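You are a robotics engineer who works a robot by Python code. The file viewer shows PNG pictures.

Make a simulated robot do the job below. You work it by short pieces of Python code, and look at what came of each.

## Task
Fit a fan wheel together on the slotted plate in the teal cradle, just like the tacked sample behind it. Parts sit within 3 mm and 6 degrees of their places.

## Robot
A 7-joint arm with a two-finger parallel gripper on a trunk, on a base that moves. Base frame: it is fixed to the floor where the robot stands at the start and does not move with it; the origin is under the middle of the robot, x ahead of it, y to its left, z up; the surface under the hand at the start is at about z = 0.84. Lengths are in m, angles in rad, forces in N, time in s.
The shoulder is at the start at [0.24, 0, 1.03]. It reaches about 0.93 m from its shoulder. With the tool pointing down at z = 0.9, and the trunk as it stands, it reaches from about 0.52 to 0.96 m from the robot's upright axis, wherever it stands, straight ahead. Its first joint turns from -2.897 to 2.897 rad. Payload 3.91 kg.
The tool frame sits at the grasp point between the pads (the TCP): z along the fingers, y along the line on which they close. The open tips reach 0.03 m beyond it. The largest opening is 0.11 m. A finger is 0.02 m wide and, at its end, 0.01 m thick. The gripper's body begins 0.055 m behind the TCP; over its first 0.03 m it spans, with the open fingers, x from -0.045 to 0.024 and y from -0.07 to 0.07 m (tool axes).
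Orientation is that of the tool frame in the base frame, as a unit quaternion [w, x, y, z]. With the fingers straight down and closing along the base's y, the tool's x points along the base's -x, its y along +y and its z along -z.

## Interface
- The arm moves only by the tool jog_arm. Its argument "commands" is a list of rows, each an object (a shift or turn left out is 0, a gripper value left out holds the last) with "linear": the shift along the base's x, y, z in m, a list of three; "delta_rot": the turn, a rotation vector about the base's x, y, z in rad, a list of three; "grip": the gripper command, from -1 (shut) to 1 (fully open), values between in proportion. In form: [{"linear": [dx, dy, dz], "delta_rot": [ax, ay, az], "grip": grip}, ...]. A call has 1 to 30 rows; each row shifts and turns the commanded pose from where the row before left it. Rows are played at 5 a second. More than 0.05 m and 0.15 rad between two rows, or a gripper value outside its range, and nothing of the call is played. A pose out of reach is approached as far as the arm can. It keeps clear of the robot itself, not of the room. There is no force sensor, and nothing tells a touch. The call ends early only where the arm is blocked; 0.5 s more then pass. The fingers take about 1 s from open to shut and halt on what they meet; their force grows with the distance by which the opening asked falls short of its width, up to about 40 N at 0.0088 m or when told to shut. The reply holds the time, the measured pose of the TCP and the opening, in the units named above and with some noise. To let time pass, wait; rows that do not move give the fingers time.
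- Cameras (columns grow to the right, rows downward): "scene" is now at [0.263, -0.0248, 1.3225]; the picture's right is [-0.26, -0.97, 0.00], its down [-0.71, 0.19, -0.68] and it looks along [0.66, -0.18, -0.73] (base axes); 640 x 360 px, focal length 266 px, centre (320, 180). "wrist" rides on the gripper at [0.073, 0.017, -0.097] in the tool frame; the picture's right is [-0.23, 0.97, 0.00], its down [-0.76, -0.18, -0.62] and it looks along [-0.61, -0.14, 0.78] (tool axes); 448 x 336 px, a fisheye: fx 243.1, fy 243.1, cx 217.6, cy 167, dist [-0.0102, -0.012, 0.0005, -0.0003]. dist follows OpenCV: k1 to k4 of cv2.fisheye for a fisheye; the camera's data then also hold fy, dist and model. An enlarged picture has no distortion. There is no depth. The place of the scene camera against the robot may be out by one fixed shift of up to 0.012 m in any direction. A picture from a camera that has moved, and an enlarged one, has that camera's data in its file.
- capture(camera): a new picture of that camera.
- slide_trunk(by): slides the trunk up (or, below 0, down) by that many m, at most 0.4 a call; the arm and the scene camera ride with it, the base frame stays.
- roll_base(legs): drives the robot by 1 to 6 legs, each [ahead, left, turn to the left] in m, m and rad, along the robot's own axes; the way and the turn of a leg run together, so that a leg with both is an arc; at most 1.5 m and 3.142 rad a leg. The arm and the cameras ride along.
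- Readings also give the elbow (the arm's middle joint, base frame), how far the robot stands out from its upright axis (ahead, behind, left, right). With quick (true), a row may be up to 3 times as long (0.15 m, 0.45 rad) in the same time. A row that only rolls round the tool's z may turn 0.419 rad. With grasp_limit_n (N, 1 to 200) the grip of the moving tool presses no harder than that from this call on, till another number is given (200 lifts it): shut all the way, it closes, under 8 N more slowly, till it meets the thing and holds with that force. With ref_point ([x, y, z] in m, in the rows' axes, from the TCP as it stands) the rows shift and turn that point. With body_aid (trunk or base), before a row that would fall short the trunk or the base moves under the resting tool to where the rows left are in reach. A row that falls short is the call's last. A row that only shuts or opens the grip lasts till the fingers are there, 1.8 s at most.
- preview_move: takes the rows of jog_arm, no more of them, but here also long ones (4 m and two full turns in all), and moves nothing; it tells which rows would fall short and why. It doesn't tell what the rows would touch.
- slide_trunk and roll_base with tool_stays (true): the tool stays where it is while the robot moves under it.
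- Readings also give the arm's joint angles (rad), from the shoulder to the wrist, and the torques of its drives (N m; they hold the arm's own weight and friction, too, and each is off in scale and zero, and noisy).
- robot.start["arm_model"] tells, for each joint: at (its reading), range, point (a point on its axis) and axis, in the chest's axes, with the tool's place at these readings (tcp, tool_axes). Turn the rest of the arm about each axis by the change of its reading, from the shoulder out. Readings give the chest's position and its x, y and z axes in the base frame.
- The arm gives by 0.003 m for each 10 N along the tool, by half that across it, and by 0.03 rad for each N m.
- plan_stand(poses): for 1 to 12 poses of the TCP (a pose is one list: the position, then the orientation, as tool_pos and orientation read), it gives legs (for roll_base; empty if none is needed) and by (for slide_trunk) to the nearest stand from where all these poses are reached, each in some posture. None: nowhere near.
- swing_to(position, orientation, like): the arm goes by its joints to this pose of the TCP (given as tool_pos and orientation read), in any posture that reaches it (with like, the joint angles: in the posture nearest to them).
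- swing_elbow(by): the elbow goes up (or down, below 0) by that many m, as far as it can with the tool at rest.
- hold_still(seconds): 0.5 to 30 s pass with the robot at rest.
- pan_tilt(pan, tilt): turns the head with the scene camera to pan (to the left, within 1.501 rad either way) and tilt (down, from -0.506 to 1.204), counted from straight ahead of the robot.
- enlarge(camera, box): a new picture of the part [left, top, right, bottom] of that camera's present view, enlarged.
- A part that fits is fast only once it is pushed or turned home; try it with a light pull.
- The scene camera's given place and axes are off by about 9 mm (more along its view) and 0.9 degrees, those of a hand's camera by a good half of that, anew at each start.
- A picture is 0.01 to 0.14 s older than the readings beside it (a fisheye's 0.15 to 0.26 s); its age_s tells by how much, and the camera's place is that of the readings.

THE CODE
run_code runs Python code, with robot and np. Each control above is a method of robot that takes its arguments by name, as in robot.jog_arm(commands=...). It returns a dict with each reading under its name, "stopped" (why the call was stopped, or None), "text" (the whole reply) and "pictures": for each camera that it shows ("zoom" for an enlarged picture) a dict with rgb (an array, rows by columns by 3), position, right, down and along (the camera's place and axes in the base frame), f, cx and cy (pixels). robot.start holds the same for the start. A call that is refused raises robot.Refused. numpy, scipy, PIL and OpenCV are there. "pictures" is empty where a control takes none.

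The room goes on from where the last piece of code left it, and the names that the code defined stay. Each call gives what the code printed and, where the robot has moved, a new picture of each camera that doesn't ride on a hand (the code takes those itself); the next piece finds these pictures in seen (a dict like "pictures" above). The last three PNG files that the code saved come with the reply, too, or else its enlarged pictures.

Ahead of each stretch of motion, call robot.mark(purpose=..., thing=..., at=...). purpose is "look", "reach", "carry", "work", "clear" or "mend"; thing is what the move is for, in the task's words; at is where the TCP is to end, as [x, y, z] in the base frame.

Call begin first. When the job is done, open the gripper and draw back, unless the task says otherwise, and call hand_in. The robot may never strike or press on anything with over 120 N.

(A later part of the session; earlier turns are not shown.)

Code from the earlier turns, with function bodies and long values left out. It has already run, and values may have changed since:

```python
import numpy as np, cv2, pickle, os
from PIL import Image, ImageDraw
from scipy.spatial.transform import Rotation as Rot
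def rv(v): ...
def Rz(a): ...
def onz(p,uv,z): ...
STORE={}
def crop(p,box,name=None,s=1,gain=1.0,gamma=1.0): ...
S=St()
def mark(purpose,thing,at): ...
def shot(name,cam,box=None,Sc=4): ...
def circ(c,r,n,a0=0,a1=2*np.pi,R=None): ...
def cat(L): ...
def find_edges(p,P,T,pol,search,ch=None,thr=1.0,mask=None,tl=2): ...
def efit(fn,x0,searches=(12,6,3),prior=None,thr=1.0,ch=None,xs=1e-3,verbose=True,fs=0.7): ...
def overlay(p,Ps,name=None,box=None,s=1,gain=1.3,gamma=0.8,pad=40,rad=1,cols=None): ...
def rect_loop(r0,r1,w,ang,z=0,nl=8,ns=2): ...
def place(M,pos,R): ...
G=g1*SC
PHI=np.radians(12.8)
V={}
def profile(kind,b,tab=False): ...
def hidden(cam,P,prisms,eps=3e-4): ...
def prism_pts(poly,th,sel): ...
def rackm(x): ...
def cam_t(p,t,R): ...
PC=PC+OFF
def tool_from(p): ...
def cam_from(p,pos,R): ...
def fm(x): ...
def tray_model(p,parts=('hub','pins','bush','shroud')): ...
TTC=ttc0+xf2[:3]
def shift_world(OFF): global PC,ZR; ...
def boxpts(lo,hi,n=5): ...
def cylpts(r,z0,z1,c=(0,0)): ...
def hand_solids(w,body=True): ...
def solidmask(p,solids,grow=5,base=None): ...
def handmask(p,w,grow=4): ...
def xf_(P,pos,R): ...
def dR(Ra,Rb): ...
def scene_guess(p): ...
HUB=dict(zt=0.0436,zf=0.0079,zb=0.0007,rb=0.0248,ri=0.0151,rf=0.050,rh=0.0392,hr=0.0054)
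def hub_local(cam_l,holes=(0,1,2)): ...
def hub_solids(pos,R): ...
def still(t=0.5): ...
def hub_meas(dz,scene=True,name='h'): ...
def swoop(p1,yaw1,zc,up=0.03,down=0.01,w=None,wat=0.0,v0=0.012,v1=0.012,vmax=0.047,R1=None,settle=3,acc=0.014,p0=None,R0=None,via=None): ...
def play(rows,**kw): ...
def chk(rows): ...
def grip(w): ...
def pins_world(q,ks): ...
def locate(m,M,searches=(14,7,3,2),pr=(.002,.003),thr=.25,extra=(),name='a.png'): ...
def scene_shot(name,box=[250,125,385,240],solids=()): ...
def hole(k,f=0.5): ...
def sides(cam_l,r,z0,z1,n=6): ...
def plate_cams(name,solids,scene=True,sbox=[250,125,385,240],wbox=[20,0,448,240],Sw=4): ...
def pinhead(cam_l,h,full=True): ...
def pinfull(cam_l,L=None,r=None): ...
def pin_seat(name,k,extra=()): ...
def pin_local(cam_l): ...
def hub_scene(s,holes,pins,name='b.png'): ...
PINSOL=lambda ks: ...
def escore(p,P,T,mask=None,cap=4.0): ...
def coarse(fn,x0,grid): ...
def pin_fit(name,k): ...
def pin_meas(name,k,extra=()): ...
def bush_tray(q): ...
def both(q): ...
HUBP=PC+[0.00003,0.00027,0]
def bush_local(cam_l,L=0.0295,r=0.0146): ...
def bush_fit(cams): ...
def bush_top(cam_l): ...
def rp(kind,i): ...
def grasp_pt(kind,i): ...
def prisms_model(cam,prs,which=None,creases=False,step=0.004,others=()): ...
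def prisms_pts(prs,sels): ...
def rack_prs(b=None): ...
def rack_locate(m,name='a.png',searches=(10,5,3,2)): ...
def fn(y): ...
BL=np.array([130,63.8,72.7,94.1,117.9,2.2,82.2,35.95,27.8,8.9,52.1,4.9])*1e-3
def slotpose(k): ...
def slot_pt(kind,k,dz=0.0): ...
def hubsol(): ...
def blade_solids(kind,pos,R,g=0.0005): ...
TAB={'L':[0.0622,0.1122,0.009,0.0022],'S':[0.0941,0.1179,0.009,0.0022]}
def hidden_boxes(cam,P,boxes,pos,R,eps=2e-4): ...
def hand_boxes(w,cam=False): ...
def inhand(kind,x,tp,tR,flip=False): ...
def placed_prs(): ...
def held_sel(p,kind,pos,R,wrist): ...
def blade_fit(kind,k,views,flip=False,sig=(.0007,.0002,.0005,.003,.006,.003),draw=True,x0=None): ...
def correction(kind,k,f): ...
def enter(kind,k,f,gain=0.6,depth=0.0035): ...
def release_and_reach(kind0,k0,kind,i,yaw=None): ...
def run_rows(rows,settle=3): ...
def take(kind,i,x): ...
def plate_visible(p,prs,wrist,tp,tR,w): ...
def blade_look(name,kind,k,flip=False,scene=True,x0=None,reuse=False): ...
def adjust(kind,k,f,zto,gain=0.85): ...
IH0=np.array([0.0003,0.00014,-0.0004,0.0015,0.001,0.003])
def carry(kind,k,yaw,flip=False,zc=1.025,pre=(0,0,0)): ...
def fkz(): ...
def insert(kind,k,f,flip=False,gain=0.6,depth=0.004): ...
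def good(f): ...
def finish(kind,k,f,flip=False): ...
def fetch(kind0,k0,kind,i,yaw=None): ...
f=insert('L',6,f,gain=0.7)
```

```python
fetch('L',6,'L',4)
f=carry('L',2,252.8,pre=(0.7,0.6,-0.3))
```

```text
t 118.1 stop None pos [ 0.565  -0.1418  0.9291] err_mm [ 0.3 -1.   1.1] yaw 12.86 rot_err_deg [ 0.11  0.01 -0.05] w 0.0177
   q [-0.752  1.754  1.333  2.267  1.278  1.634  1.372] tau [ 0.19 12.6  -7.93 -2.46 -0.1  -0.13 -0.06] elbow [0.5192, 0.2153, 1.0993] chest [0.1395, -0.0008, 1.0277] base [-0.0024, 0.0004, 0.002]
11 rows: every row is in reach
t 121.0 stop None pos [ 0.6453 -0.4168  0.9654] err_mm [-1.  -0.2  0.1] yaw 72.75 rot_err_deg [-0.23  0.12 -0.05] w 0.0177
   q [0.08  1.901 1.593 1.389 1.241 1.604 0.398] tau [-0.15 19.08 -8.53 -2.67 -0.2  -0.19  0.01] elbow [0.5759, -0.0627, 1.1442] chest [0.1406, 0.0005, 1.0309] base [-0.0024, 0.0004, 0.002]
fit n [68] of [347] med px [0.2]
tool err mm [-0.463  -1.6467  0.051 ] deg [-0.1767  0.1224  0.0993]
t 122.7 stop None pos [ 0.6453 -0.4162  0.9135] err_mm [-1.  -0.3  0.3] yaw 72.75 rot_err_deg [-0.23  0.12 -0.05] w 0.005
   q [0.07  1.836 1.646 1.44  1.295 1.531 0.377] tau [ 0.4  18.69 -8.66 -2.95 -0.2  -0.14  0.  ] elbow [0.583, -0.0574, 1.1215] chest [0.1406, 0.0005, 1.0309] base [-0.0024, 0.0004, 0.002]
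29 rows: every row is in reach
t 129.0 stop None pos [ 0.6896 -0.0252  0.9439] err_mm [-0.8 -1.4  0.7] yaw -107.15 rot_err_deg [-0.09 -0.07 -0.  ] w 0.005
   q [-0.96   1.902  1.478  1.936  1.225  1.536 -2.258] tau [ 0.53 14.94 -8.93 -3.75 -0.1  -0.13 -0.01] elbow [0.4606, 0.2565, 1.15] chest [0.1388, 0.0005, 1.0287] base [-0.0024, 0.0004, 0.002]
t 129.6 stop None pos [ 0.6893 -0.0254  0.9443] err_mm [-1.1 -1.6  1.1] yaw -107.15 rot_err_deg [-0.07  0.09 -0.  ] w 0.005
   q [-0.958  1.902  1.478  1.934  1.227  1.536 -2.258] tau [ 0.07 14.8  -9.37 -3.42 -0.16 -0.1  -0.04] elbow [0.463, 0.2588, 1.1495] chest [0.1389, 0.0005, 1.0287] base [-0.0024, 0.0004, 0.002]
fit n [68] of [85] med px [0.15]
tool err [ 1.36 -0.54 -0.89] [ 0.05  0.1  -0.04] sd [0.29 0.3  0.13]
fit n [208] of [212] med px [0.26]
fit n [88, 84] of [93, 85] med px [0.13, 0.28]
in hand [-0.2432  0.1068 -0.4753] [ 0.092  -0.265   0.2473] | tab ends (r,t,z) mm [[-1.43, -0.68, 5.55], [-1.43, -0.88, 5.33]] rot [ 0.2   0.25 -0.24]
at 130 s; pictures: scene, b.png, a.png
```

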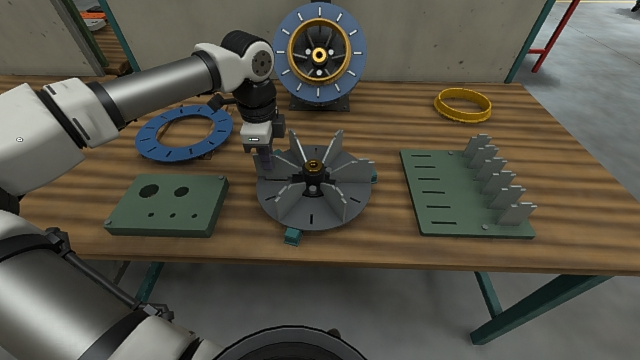

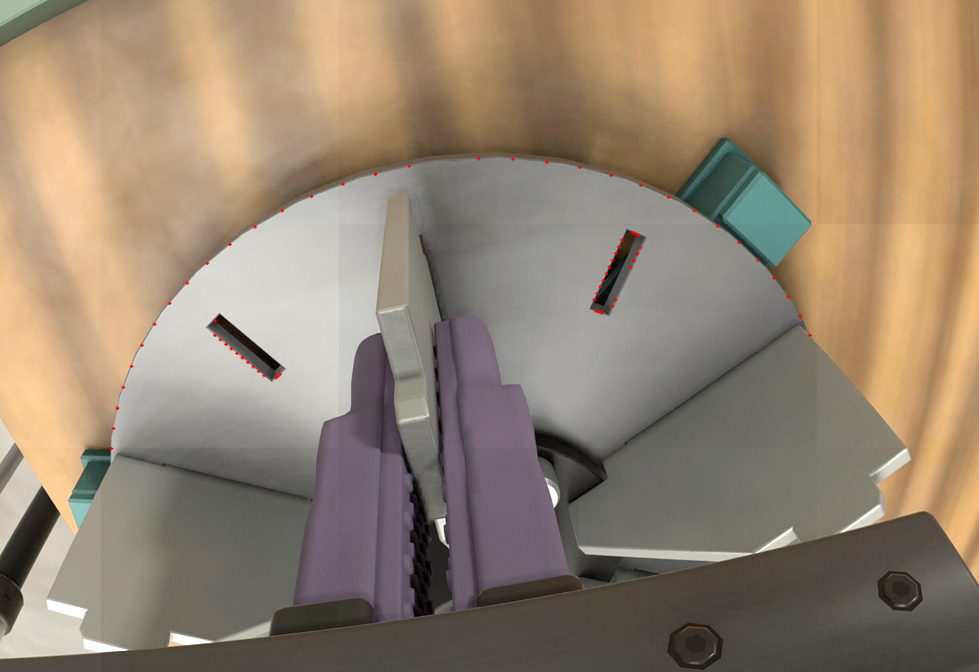

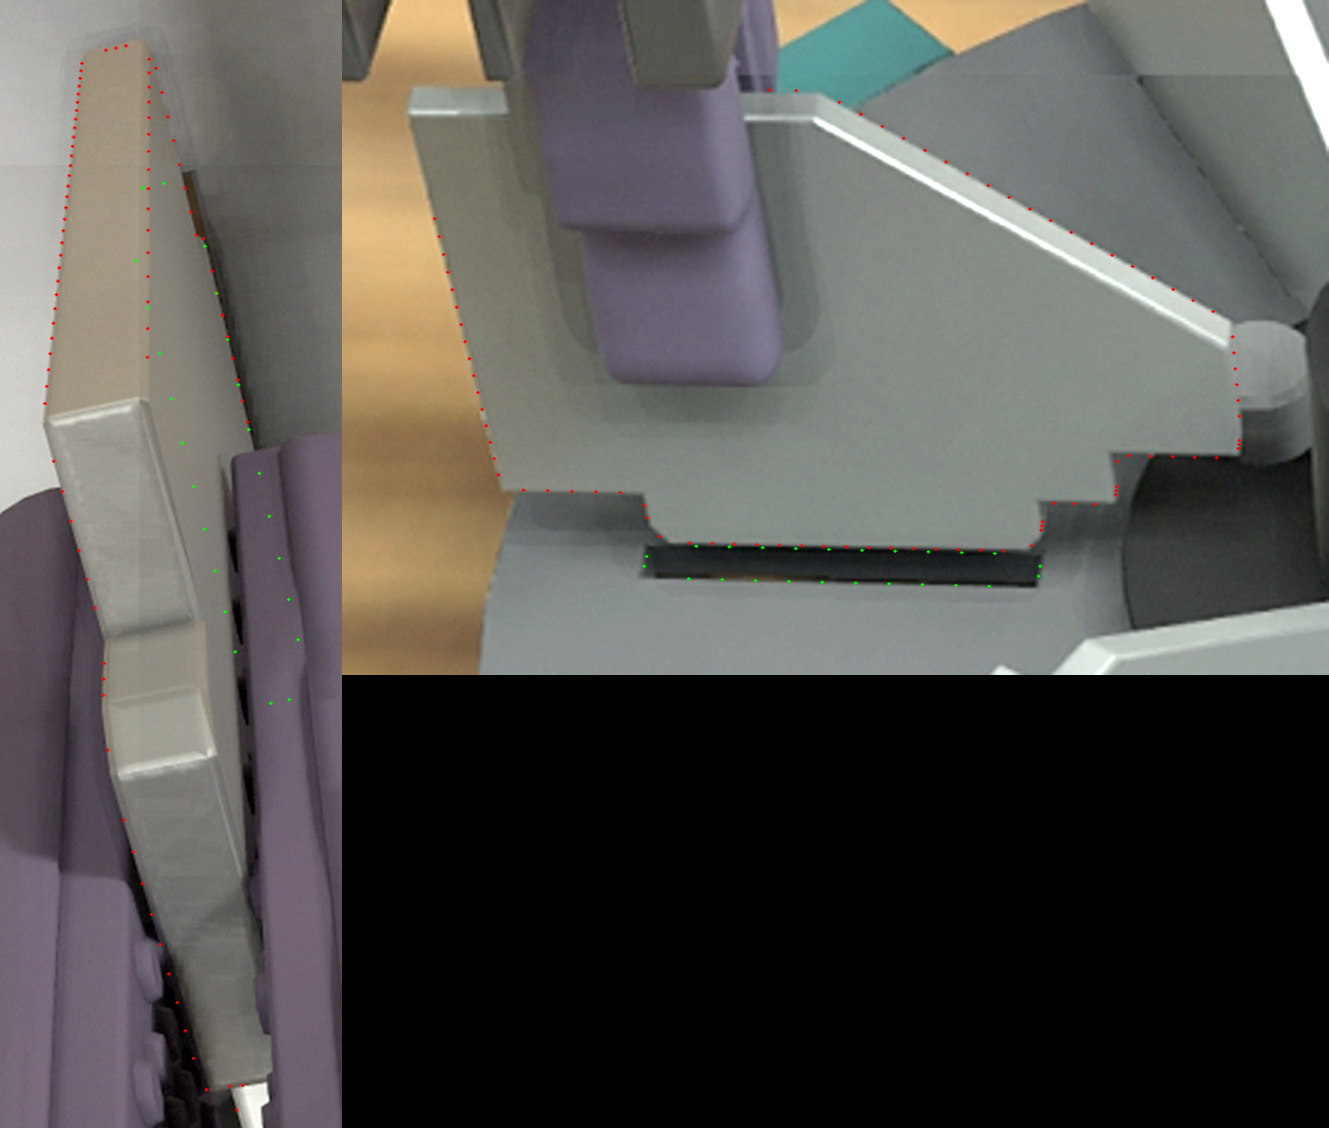

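```python
p=V['w1']; M=place(cat([circ([0,0,0],G[8],720)+(0,)]),PC,Rz(PHI)); uv,n,ok,st=find_edges(p,M[0],M[1],M[2],3,mask=p['mask'],thr=.5,tl=1)
X=(onz(p,uv,PC[2])-PC)@Rz(PHI); r_=np.hypot(X[:,0],X[:,1])-G[8]; a_=np.arctan2(X[:,1],X[:,0]); ok&=np.abs(r_)<0.0007
sp=[(abs(np.mean((r_[ok]-r_[ok].mean())*np.exp(-1j*N*a_[ok])))*1e3,N,np.degrees(np.angle(np.mean((r_[ok]-r_[ok].mean())*np.exp(-1j*N*a_[ok]))))) for N in range(20,100)]
print(sorted(sp)[::-1][:3],r_[ok].mean()*1e3)
```

```text
[(np.float64(0.04973817792478641), 48, np.float64(-177.0648455618731)), (np.float64(0.020576536700830844), 25, np.float64(-107.82736493040049)), (np.float64(0.01808045460557758), 31, np.float64(-44.96881643509966))] -0.013234424135966866
at 130 s; pictures: none, as the robot has not moved
```

```python
def joint_fit(name,kind,k,flip,x_ih,sig=(.001,.00015,.0005,.002,.005,.003),draw=True):
    q,hi,s=V[name+'w'],V[name+'h'],V.get(name+'s'); poly=profile(kind,BL,tab=True); wa=S.w
    x=np.r_[S.tp-S.cp,Rot.from_matrix(S.tR@S.cR.T).as_rotvec(),x_ih]
    r0,r1=(G[0],G[1]) if k%2==0 else (G[2],G[3]); SLM=place(cat(rect_loop(r0,r1,G[4],k*np.pi/6,nl=30,ns=6)),PC,Rz(PHI))
    def st(x):
        tp,tR=S.cp+x[:3],rv(x[3:6])@S.cR; return (tp,tR)+inhand(kind,x[6:],tp,tR,flip)
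    for se in ((4,3),(2,)):
        tp,tR,pos,R=st(x); S.tp,S.tR=tp,tR; cam=tp+tR@TTC; held=[(poly,BL[11],pos,R)]
        Mp=plate_visible(cam_from(q,tp,tR),held+placed_prs(),True,tp,tR,wa)
        Mh=place(hub_local(cam-HUBP,()),HUBP,np.eye(3)); keepm=np.hypot(*(Mh[0]-HUBP)[:,:2].T)>0.04
        Mh=place(cat([circ([0,0,HUB['zf']],HUB['rf'],90)+(0,)]),HUBP,np.eye(3)); nr=(Mh[0]-HUBP)*[1,1,0]; far=((cam-Mh[0])*nr).sum(1)/0.05/np.linalg.norm((cam-Mh[0])[:,:2],axis=1)<-0.3
        h=hidden(cam,Mh[0],[(a,b+.002,c,d) for a,b,c,d in held+placed_prs()])|hidden_boxes(cam,Mh[0],hand_boxes(wa),tp,tR)|hidden_boxes(cam,Mh[0],[([-.026,-.026,0],[.026,.026,.053])]+[(hole(j)-PC-[.009,.009,0],hole(j)-PC+[.009,.009,.013]) for j in range(3)],PC,np.eye(3))|~far
        Mh=tuple(a[~h] for a in Mh)
        h=hidden(cam,SLM[0],[(poly,BL[11]+0.0005,pos,R)],eps=-1e-3)|hidden_boxes(cam,SLM[0],hand_boxes(wa),tp,tR); Ms=tuple(a[~h] for a in SLM)
        sw=held_sel(cam_from(hi,tp,tR),kind,pos,R,True); ss=held_sel(s,kind,pos,R,False) if s is not None else []
        hm=handmask(q,wa)
        def fn(x):
            tp,tR,pos,R=st(x); q_=cam_from(q,tp,tR); h_=cam_from(hi,tp,tR)
            out=[(h_,)+place(prism_pts(poly,BL[11],sw),pos,R)+(dict(mask=None),),(q_,)+Mp+(dict(thr=.3),)]
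            if len(Ms[0]): out.append((h_,)+Ms+(dict(mask=None,thr=.4),))
            if len(Mh[0]): out.append((q_,)+Mh+(dict(mask=hm),))
            if len(ss)>3: out.append((s,)+place(prism_pts(poly,BL[11],ss),pos,R)+(dict(mask=None),))
            return out
        x=efit(fn,x,se,thr=.25,prior=lambda x:np.r_[x[3:6]/.005,(x[6:]-IH0)/np.array(sig)*.7],verbose=len(se)==1)
    tp,tR,pos,R=st(x); S.tp,S.tR=tp,tR; sp,sR=slotpose(k); a0,a1,d,c=TAB[kind]
    ends=np.array([sR.T@(pos+R@[a,0,-d]-sp)-[a,0,0] for a in (a0,a1)]); rot=dR(sR.T@R,np.eye(3))
    print('JOINT tool',(x[:3]*1e3).round(2),'in hand',(x[6:9]*1e3).round(2),np.degrees(x[9:]).round(2),'| ends',(ends*1e3).round(2).tolist(),'rot',rot.round(2))
    if draw:
        M=fn(x); ims=[overlay(M[0][0],[M[0][1],Ms[0]],s=1.5,gain=2,box=[100,0,400,800])]
        if len(ss)>3: ims.append(overlay(s,[M[-1][1],SLM[0][::3]],s=3,gain=2,pad=30))
        H=max(i.shape[0] for i in ims); Image.fromarray(np.hstack([np.pad(i,((0,H-i.shape[0]),(0,0),(0,0))) for i in ims])).save('a.png')
        overlay(M[1][0],[Mp[0],Mh[0]],'b.png',s=0.7,gain=2,box=[200,0,1600,960])
    return dict(x=x[6:],ends=ends,rot=rot,pos=pos,R=R)
blade_look0=blade_look
def blade_look(name,kind,k,flip=False,scene=True,x0=None,reuse=False):
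    f=blade_look0(name,kind,k,flip,scene,x0,reuse); return joint_fit(name,kind,k,flip,f['x'])
f=joint_fit('L2a','L',2,False,f['x'])
adjust('L',2,f,0.0022,gain=0.75); f=blade_look('L2b','L',2,x0=f['x'])
```

```text
fit n [87, 67, 84] of [92, 86, 85] med px [0.13, 0.21, 0.22]
JOINT tool [ 1.15 -0.34 -0.9 ] in hand [-0.27  0.12 -0.53] [ 0.1  -0.28  0.21] | ends [[-1.48, -0.65, 5.68], [-1.48, -0.8, 5.36]] rot [ 0.05  0.37 -0.17]
t 130.4 stop None pos [ 0.6903 -0.0238  0.9403] err_mm [ 0.1 -1.2  0.3] yaw -107.15 rot_err_deg [-0.07  0.09 -0.13] w 0.005
   q [-0.96   1.899  1.484  1.936  1.232  1.532 -2.257] tau [-0.18 15.07 -9.13 -3.48 -0.18 -0.06 -0.02] elbow [0.4615, 0.2578, 1.146] chest [0.1389, 0.0005, 1.0287] base [-0.0024, 0.0004, 0.002]
fit n [69] of [85] med px [0.14]
tool err [ 1.9  -0.74 -0.5 ] [ 0.04  0.06 -0.17] sd [0.29 0.29 0.13]
fit n [193] of [198] med px [0.25]
fit n [88, 84] of [93, 85] med px [0.17, 0.3]
in hand [-0.2474  0.1052 -0.4817] [ 0.0891 -0.2839  0.2485] | tab ends (r,t,z) mm [[-0.38, -0.73, 2.79], [-0.38, -0.94, 2.56]] rot [ 0.16  0.26 -0.24]
fit n [88, 71, 85] of [92, 85, 85] med px [0.15, 0.21, 0.21]
JOINT tool [ 1.71 -0.55 -0.51] in hand [-0.26  0.12 -0.52] [ 0.09 -0.3   0.22] | ends [[-0.42, -0.72, 2.91], [-0.42, -0.87, 2.57]] rot [ 0.02  0.39 -0.17]
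at 130 s; pictures: scene, a.png, b.png
```

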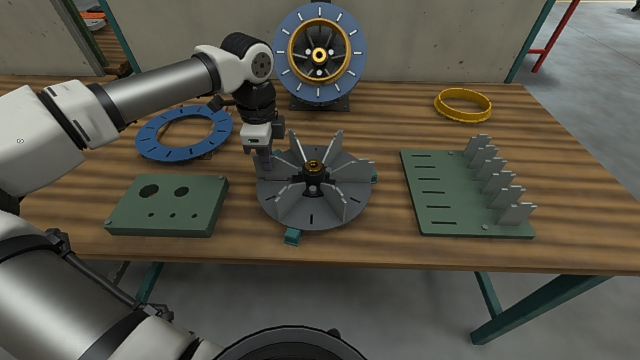

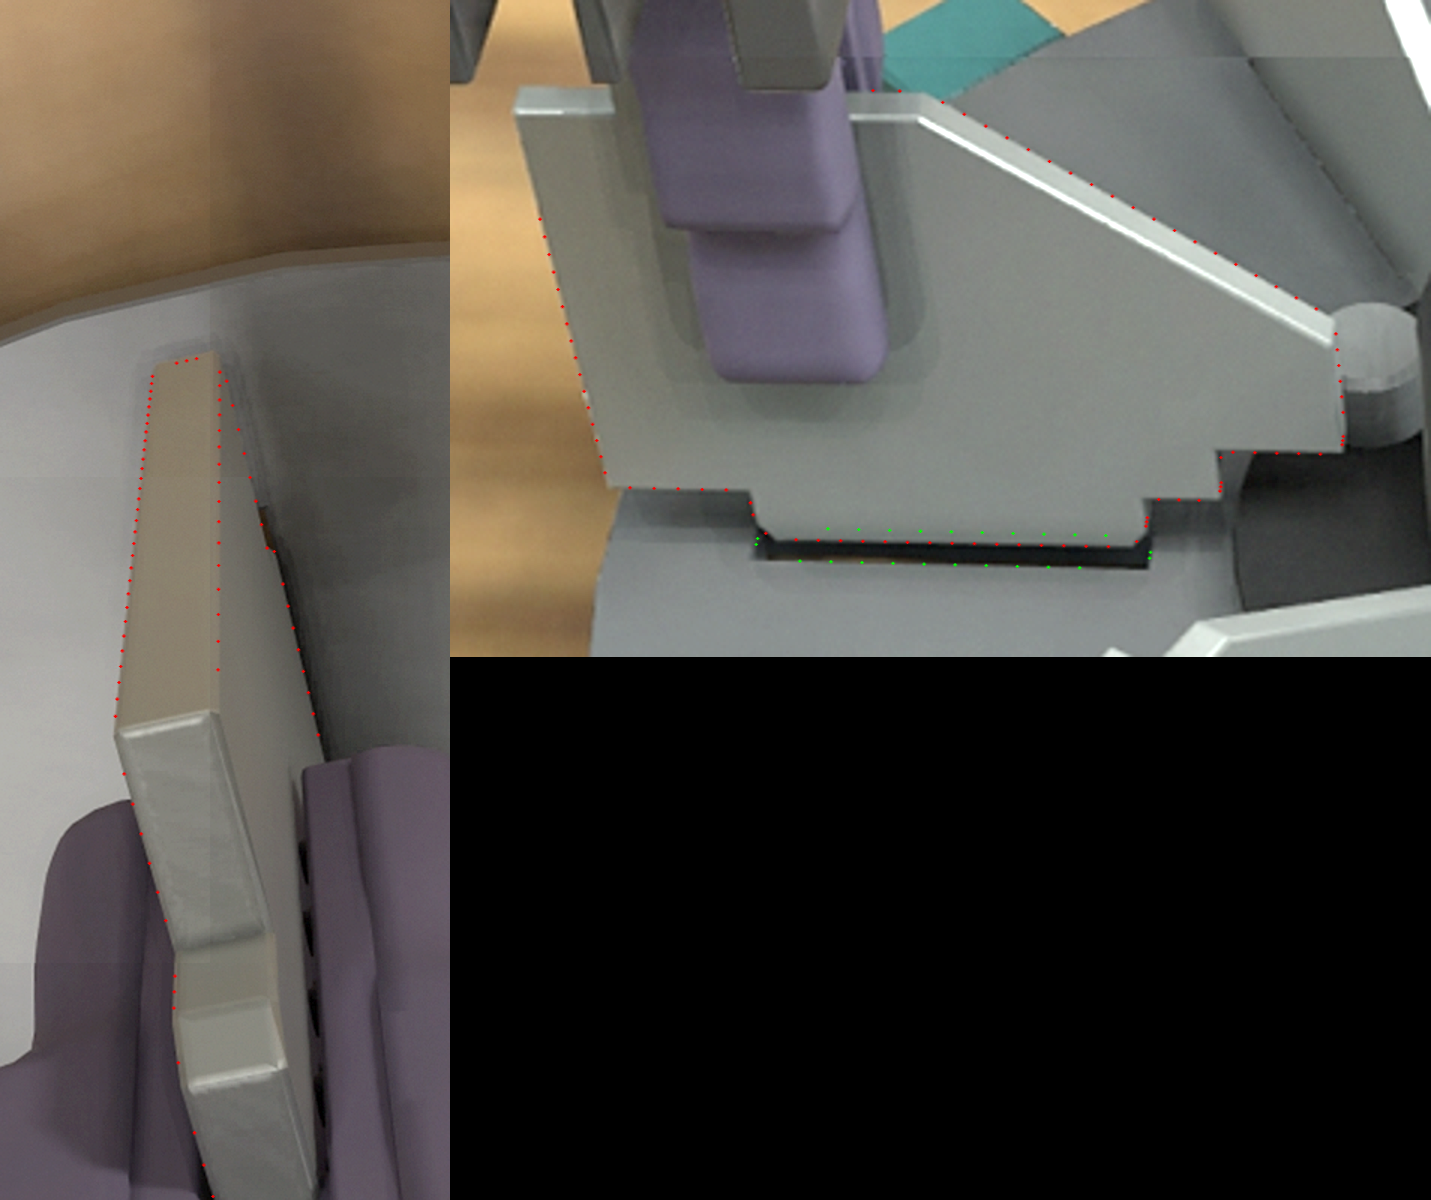

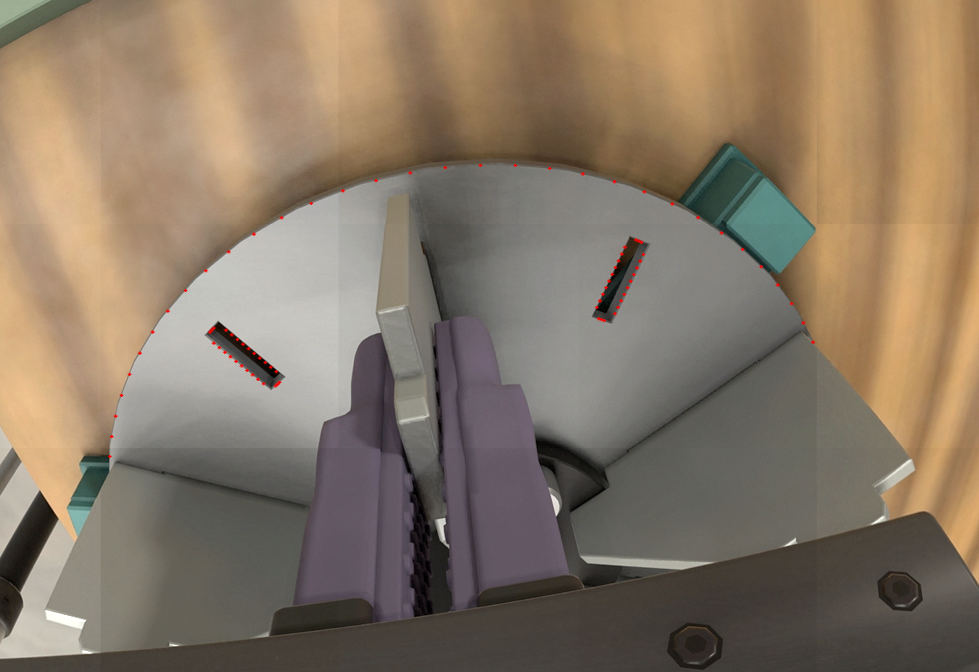

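```python
adjust('L',2,f,0.0016,gain=0.6); f=blade_look('L2c','L',2,x0=f['x'])
if good(f): f=insert('L',2,f)
```

```text
t 131.3 stop None pos [ 0.6884 -0.024   0.9393] err_mm [-1.4 -1.8  0.2] yaw -107.15 rot_err_deg [-0.07  0.09 -0.24] w 0.005
   q [-0.962  1.897  1.485  1.941  1.234  1.529 -2.258] tau [-0.1  14.82 -9.5  -3.2  -0.12 -0.11 -0.01] elbow [0.4638, 0.2564, 1.1466] chest [0.1389, 0.0005, 1.0287] base [-0.0024, 0.0004, 0.002]
fit n [71] of [92] med px [0.15]
tool err [ 0.83 -0.64 -1.31] [0.02 0.02 0.04] sd [0.21 0.28 0.12]
fit n [192] of [195] med px [0.22]
fit n [87, 84] of [93, 84] med px [0.16, 0.44]
in hand [-0.1342  0.1729 -0.8957] [ 0.116  -0.4012  0.2026] | tab ends (r,t,z) mm [[-0.38, 0.49, 1.51], [-0.38, 0.59, 1.18]] rot [0.14 0.38 0.12]
fit n [87, 73, 11, 84] of [92, 92, 11, 84] med px [0.16, 0.21, 0.28, 0.38]
JOINT tool [ 0.5  -0.78 -1.25] in hand [-0.1   0.19 -1.  ] [ 0.12 -0.43  0.19] | ends [[-0.38, 0.53, 1.57], [-0.38, 0.67, 1.37]] rot [-0.02  0.22  0.16]
at 131 s; pictures: scene, a.png, b.png
```

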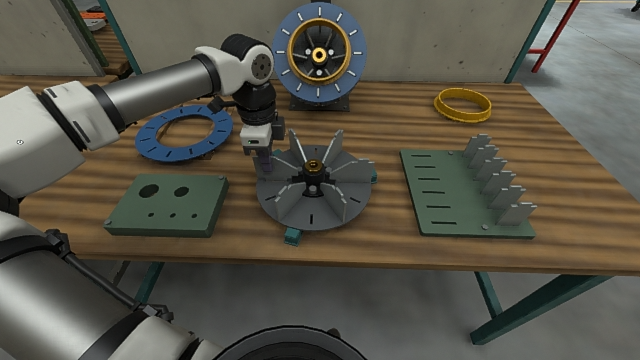

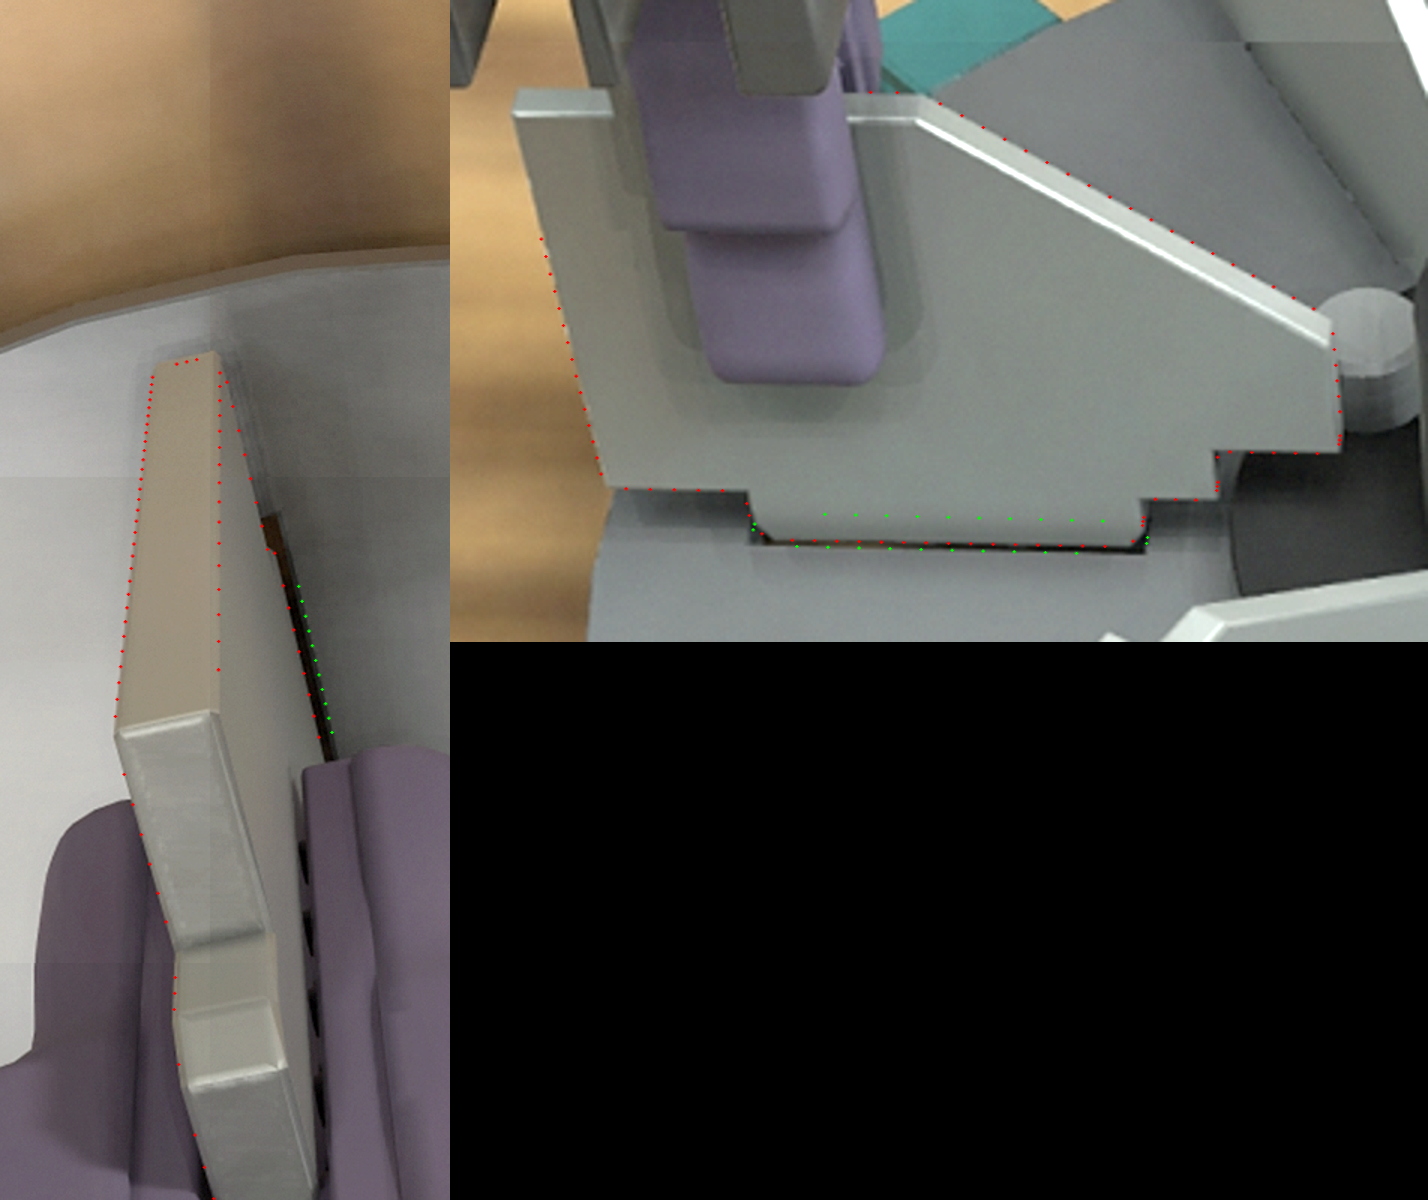

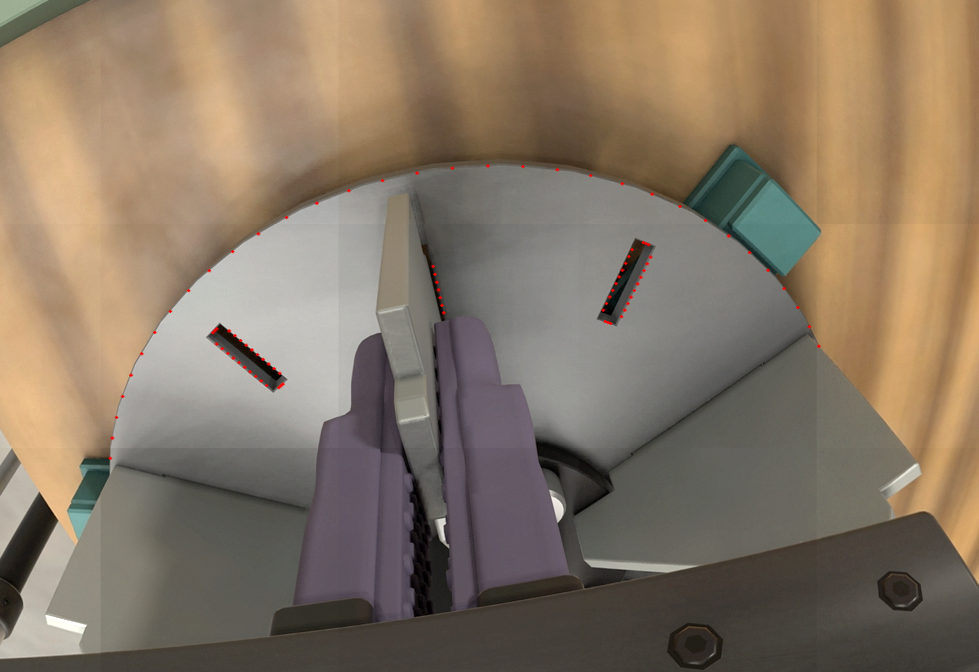

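```python
f=insert('L',2,f,gain=0.45)
```

```text
t 132.4 stop None pos [ 0.6898 -0.0234  0.9329] err_mm [-0.3 -1.3 -0.7] yaw -107.15 rot_err_deg [-0.07  0.09 -0.16] w 0.005
   q [-0.96   1.892  1.497  1.944  1.244  1.52  -2.26 ] tau [-0.36 14.52 -9.1  -3.27 -0.09 -0.22  0.05] elbow [0.4654, 0.2572, 1.1441] chest [0.1389, 0.0005, 1.0287] base [-0.0024, 0.0004, 0.002]
lag mm -0.4277236399958806
t 133.4 stop None pos [ 0.6908 -0.0238  0.9291] err_mm [ 0.7 -1.7  0.8] yaw -107.15 rot_err_deg [-0.09 -0.07 -0.16] w 0.005
   q [-0.96   1.888  1.504  1.948  1.251  1.515 -2.262] tau [-0.15 13.9  -8.4  -3.04 -0.19 -0.1  -0.02] elbow [0.4622, 0.26, 1.1433] chest [0.1388, 0.0005, 1.0287] base [-0.0024, 0.0004, 0.002]
fit n [69] of [89] med px [0.19]
tool err [0.93 0.17 0.15] [ 0.01 -0.08  0.13] sd [0.21 0.24 0.11]
fit n [167] of [170] med px [0.24]
fit n [78, 61] of [84, 61] med px [0.36, 0.27]
in hand [-0.246   0.1552 -0.715 ] [ 0.1052 -0.3925  0.1792] | tab ends (r,t,z) mm [[0.51, 0.22, -7.99], [0.51, 0.36, -8.3]] rot [0.03 0.36 0.16]
fit n [79, 70, 7, 62] of [83, 89, 7, 62] med px [0.37, 0.22, 0.2, 0.12]
JOINT tool [0.82 0.01 0.19] in hand [-0.28  0.16 -0.74] [ 0.11 -0.31  0.17] | ends [[0.6, 0.22, -8.1], [0.6, 0.38, -8.19]] rot [0.   0.1  0.18]
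at 133 s; pictures: scene, a.png, b.png
```

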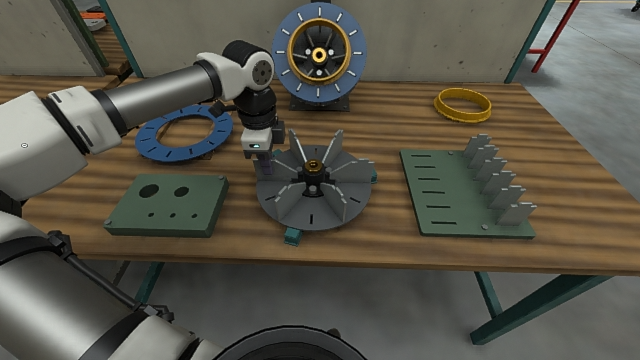

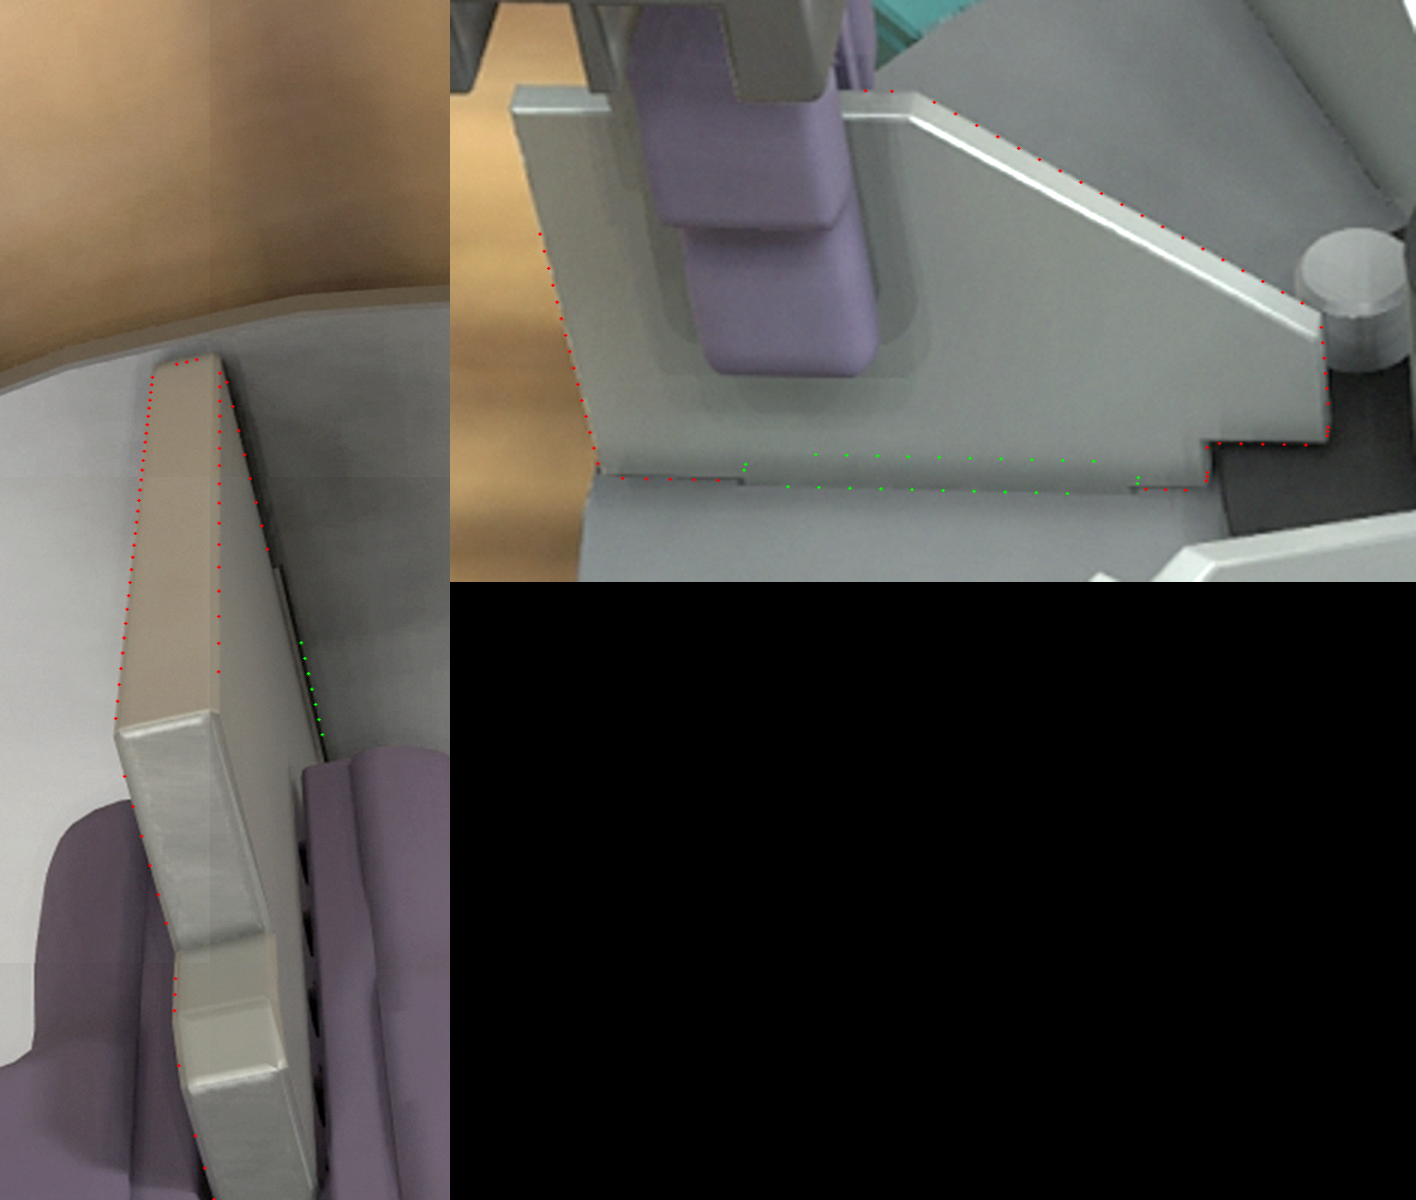

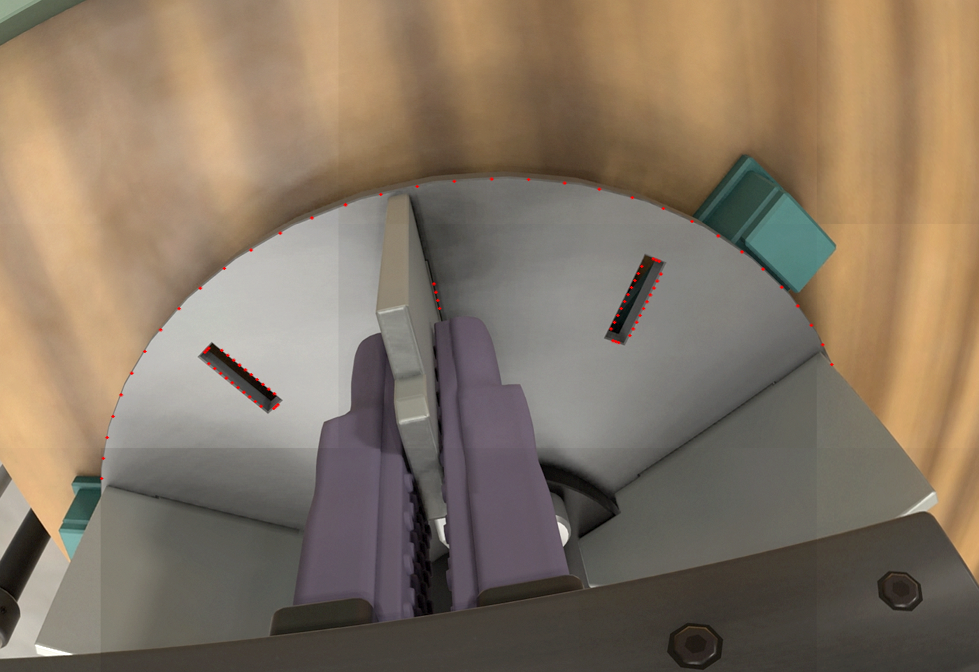

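```python
mark('clear','long blade',S.cp+[0,0,0.055]); play(grip(0.018))
m=shot('L2rel','scene',[245,110,390,240],6)
a=crop(STORE['L2ds'],[40,330,400,480],None,4,gain=1.8); b=crop(m,[40,330,400,480],None,4,gain=1.8); Image.fromarray(np.vstack([a,b])).save('a.png')
crop(m,[0,60,870,780],'b.png',1.7,gain=1.6)
```

```text
t 134.2 stop None pos [ 0.6915 -0.0241  0.929 ] err_mm [ 1.4 -2.   0.7] yaw -107.15 rot_err_deg [ 0.    0.   -0.16] w 0.0176
   q [-0.96   1.888  1.506  1.948  1.253  1.515 -2.262] tau [-0.29 13.74 -8.61 -3.16 -0.23 -0.14  0.02] elbow [0.4622, 0.26, 1.1433] chest [0.1388, 0.0005, 1.0287] base [-0.0024, 0.0004, 0.002]
at 134 s; pictures: scene, a.png, b.png
```

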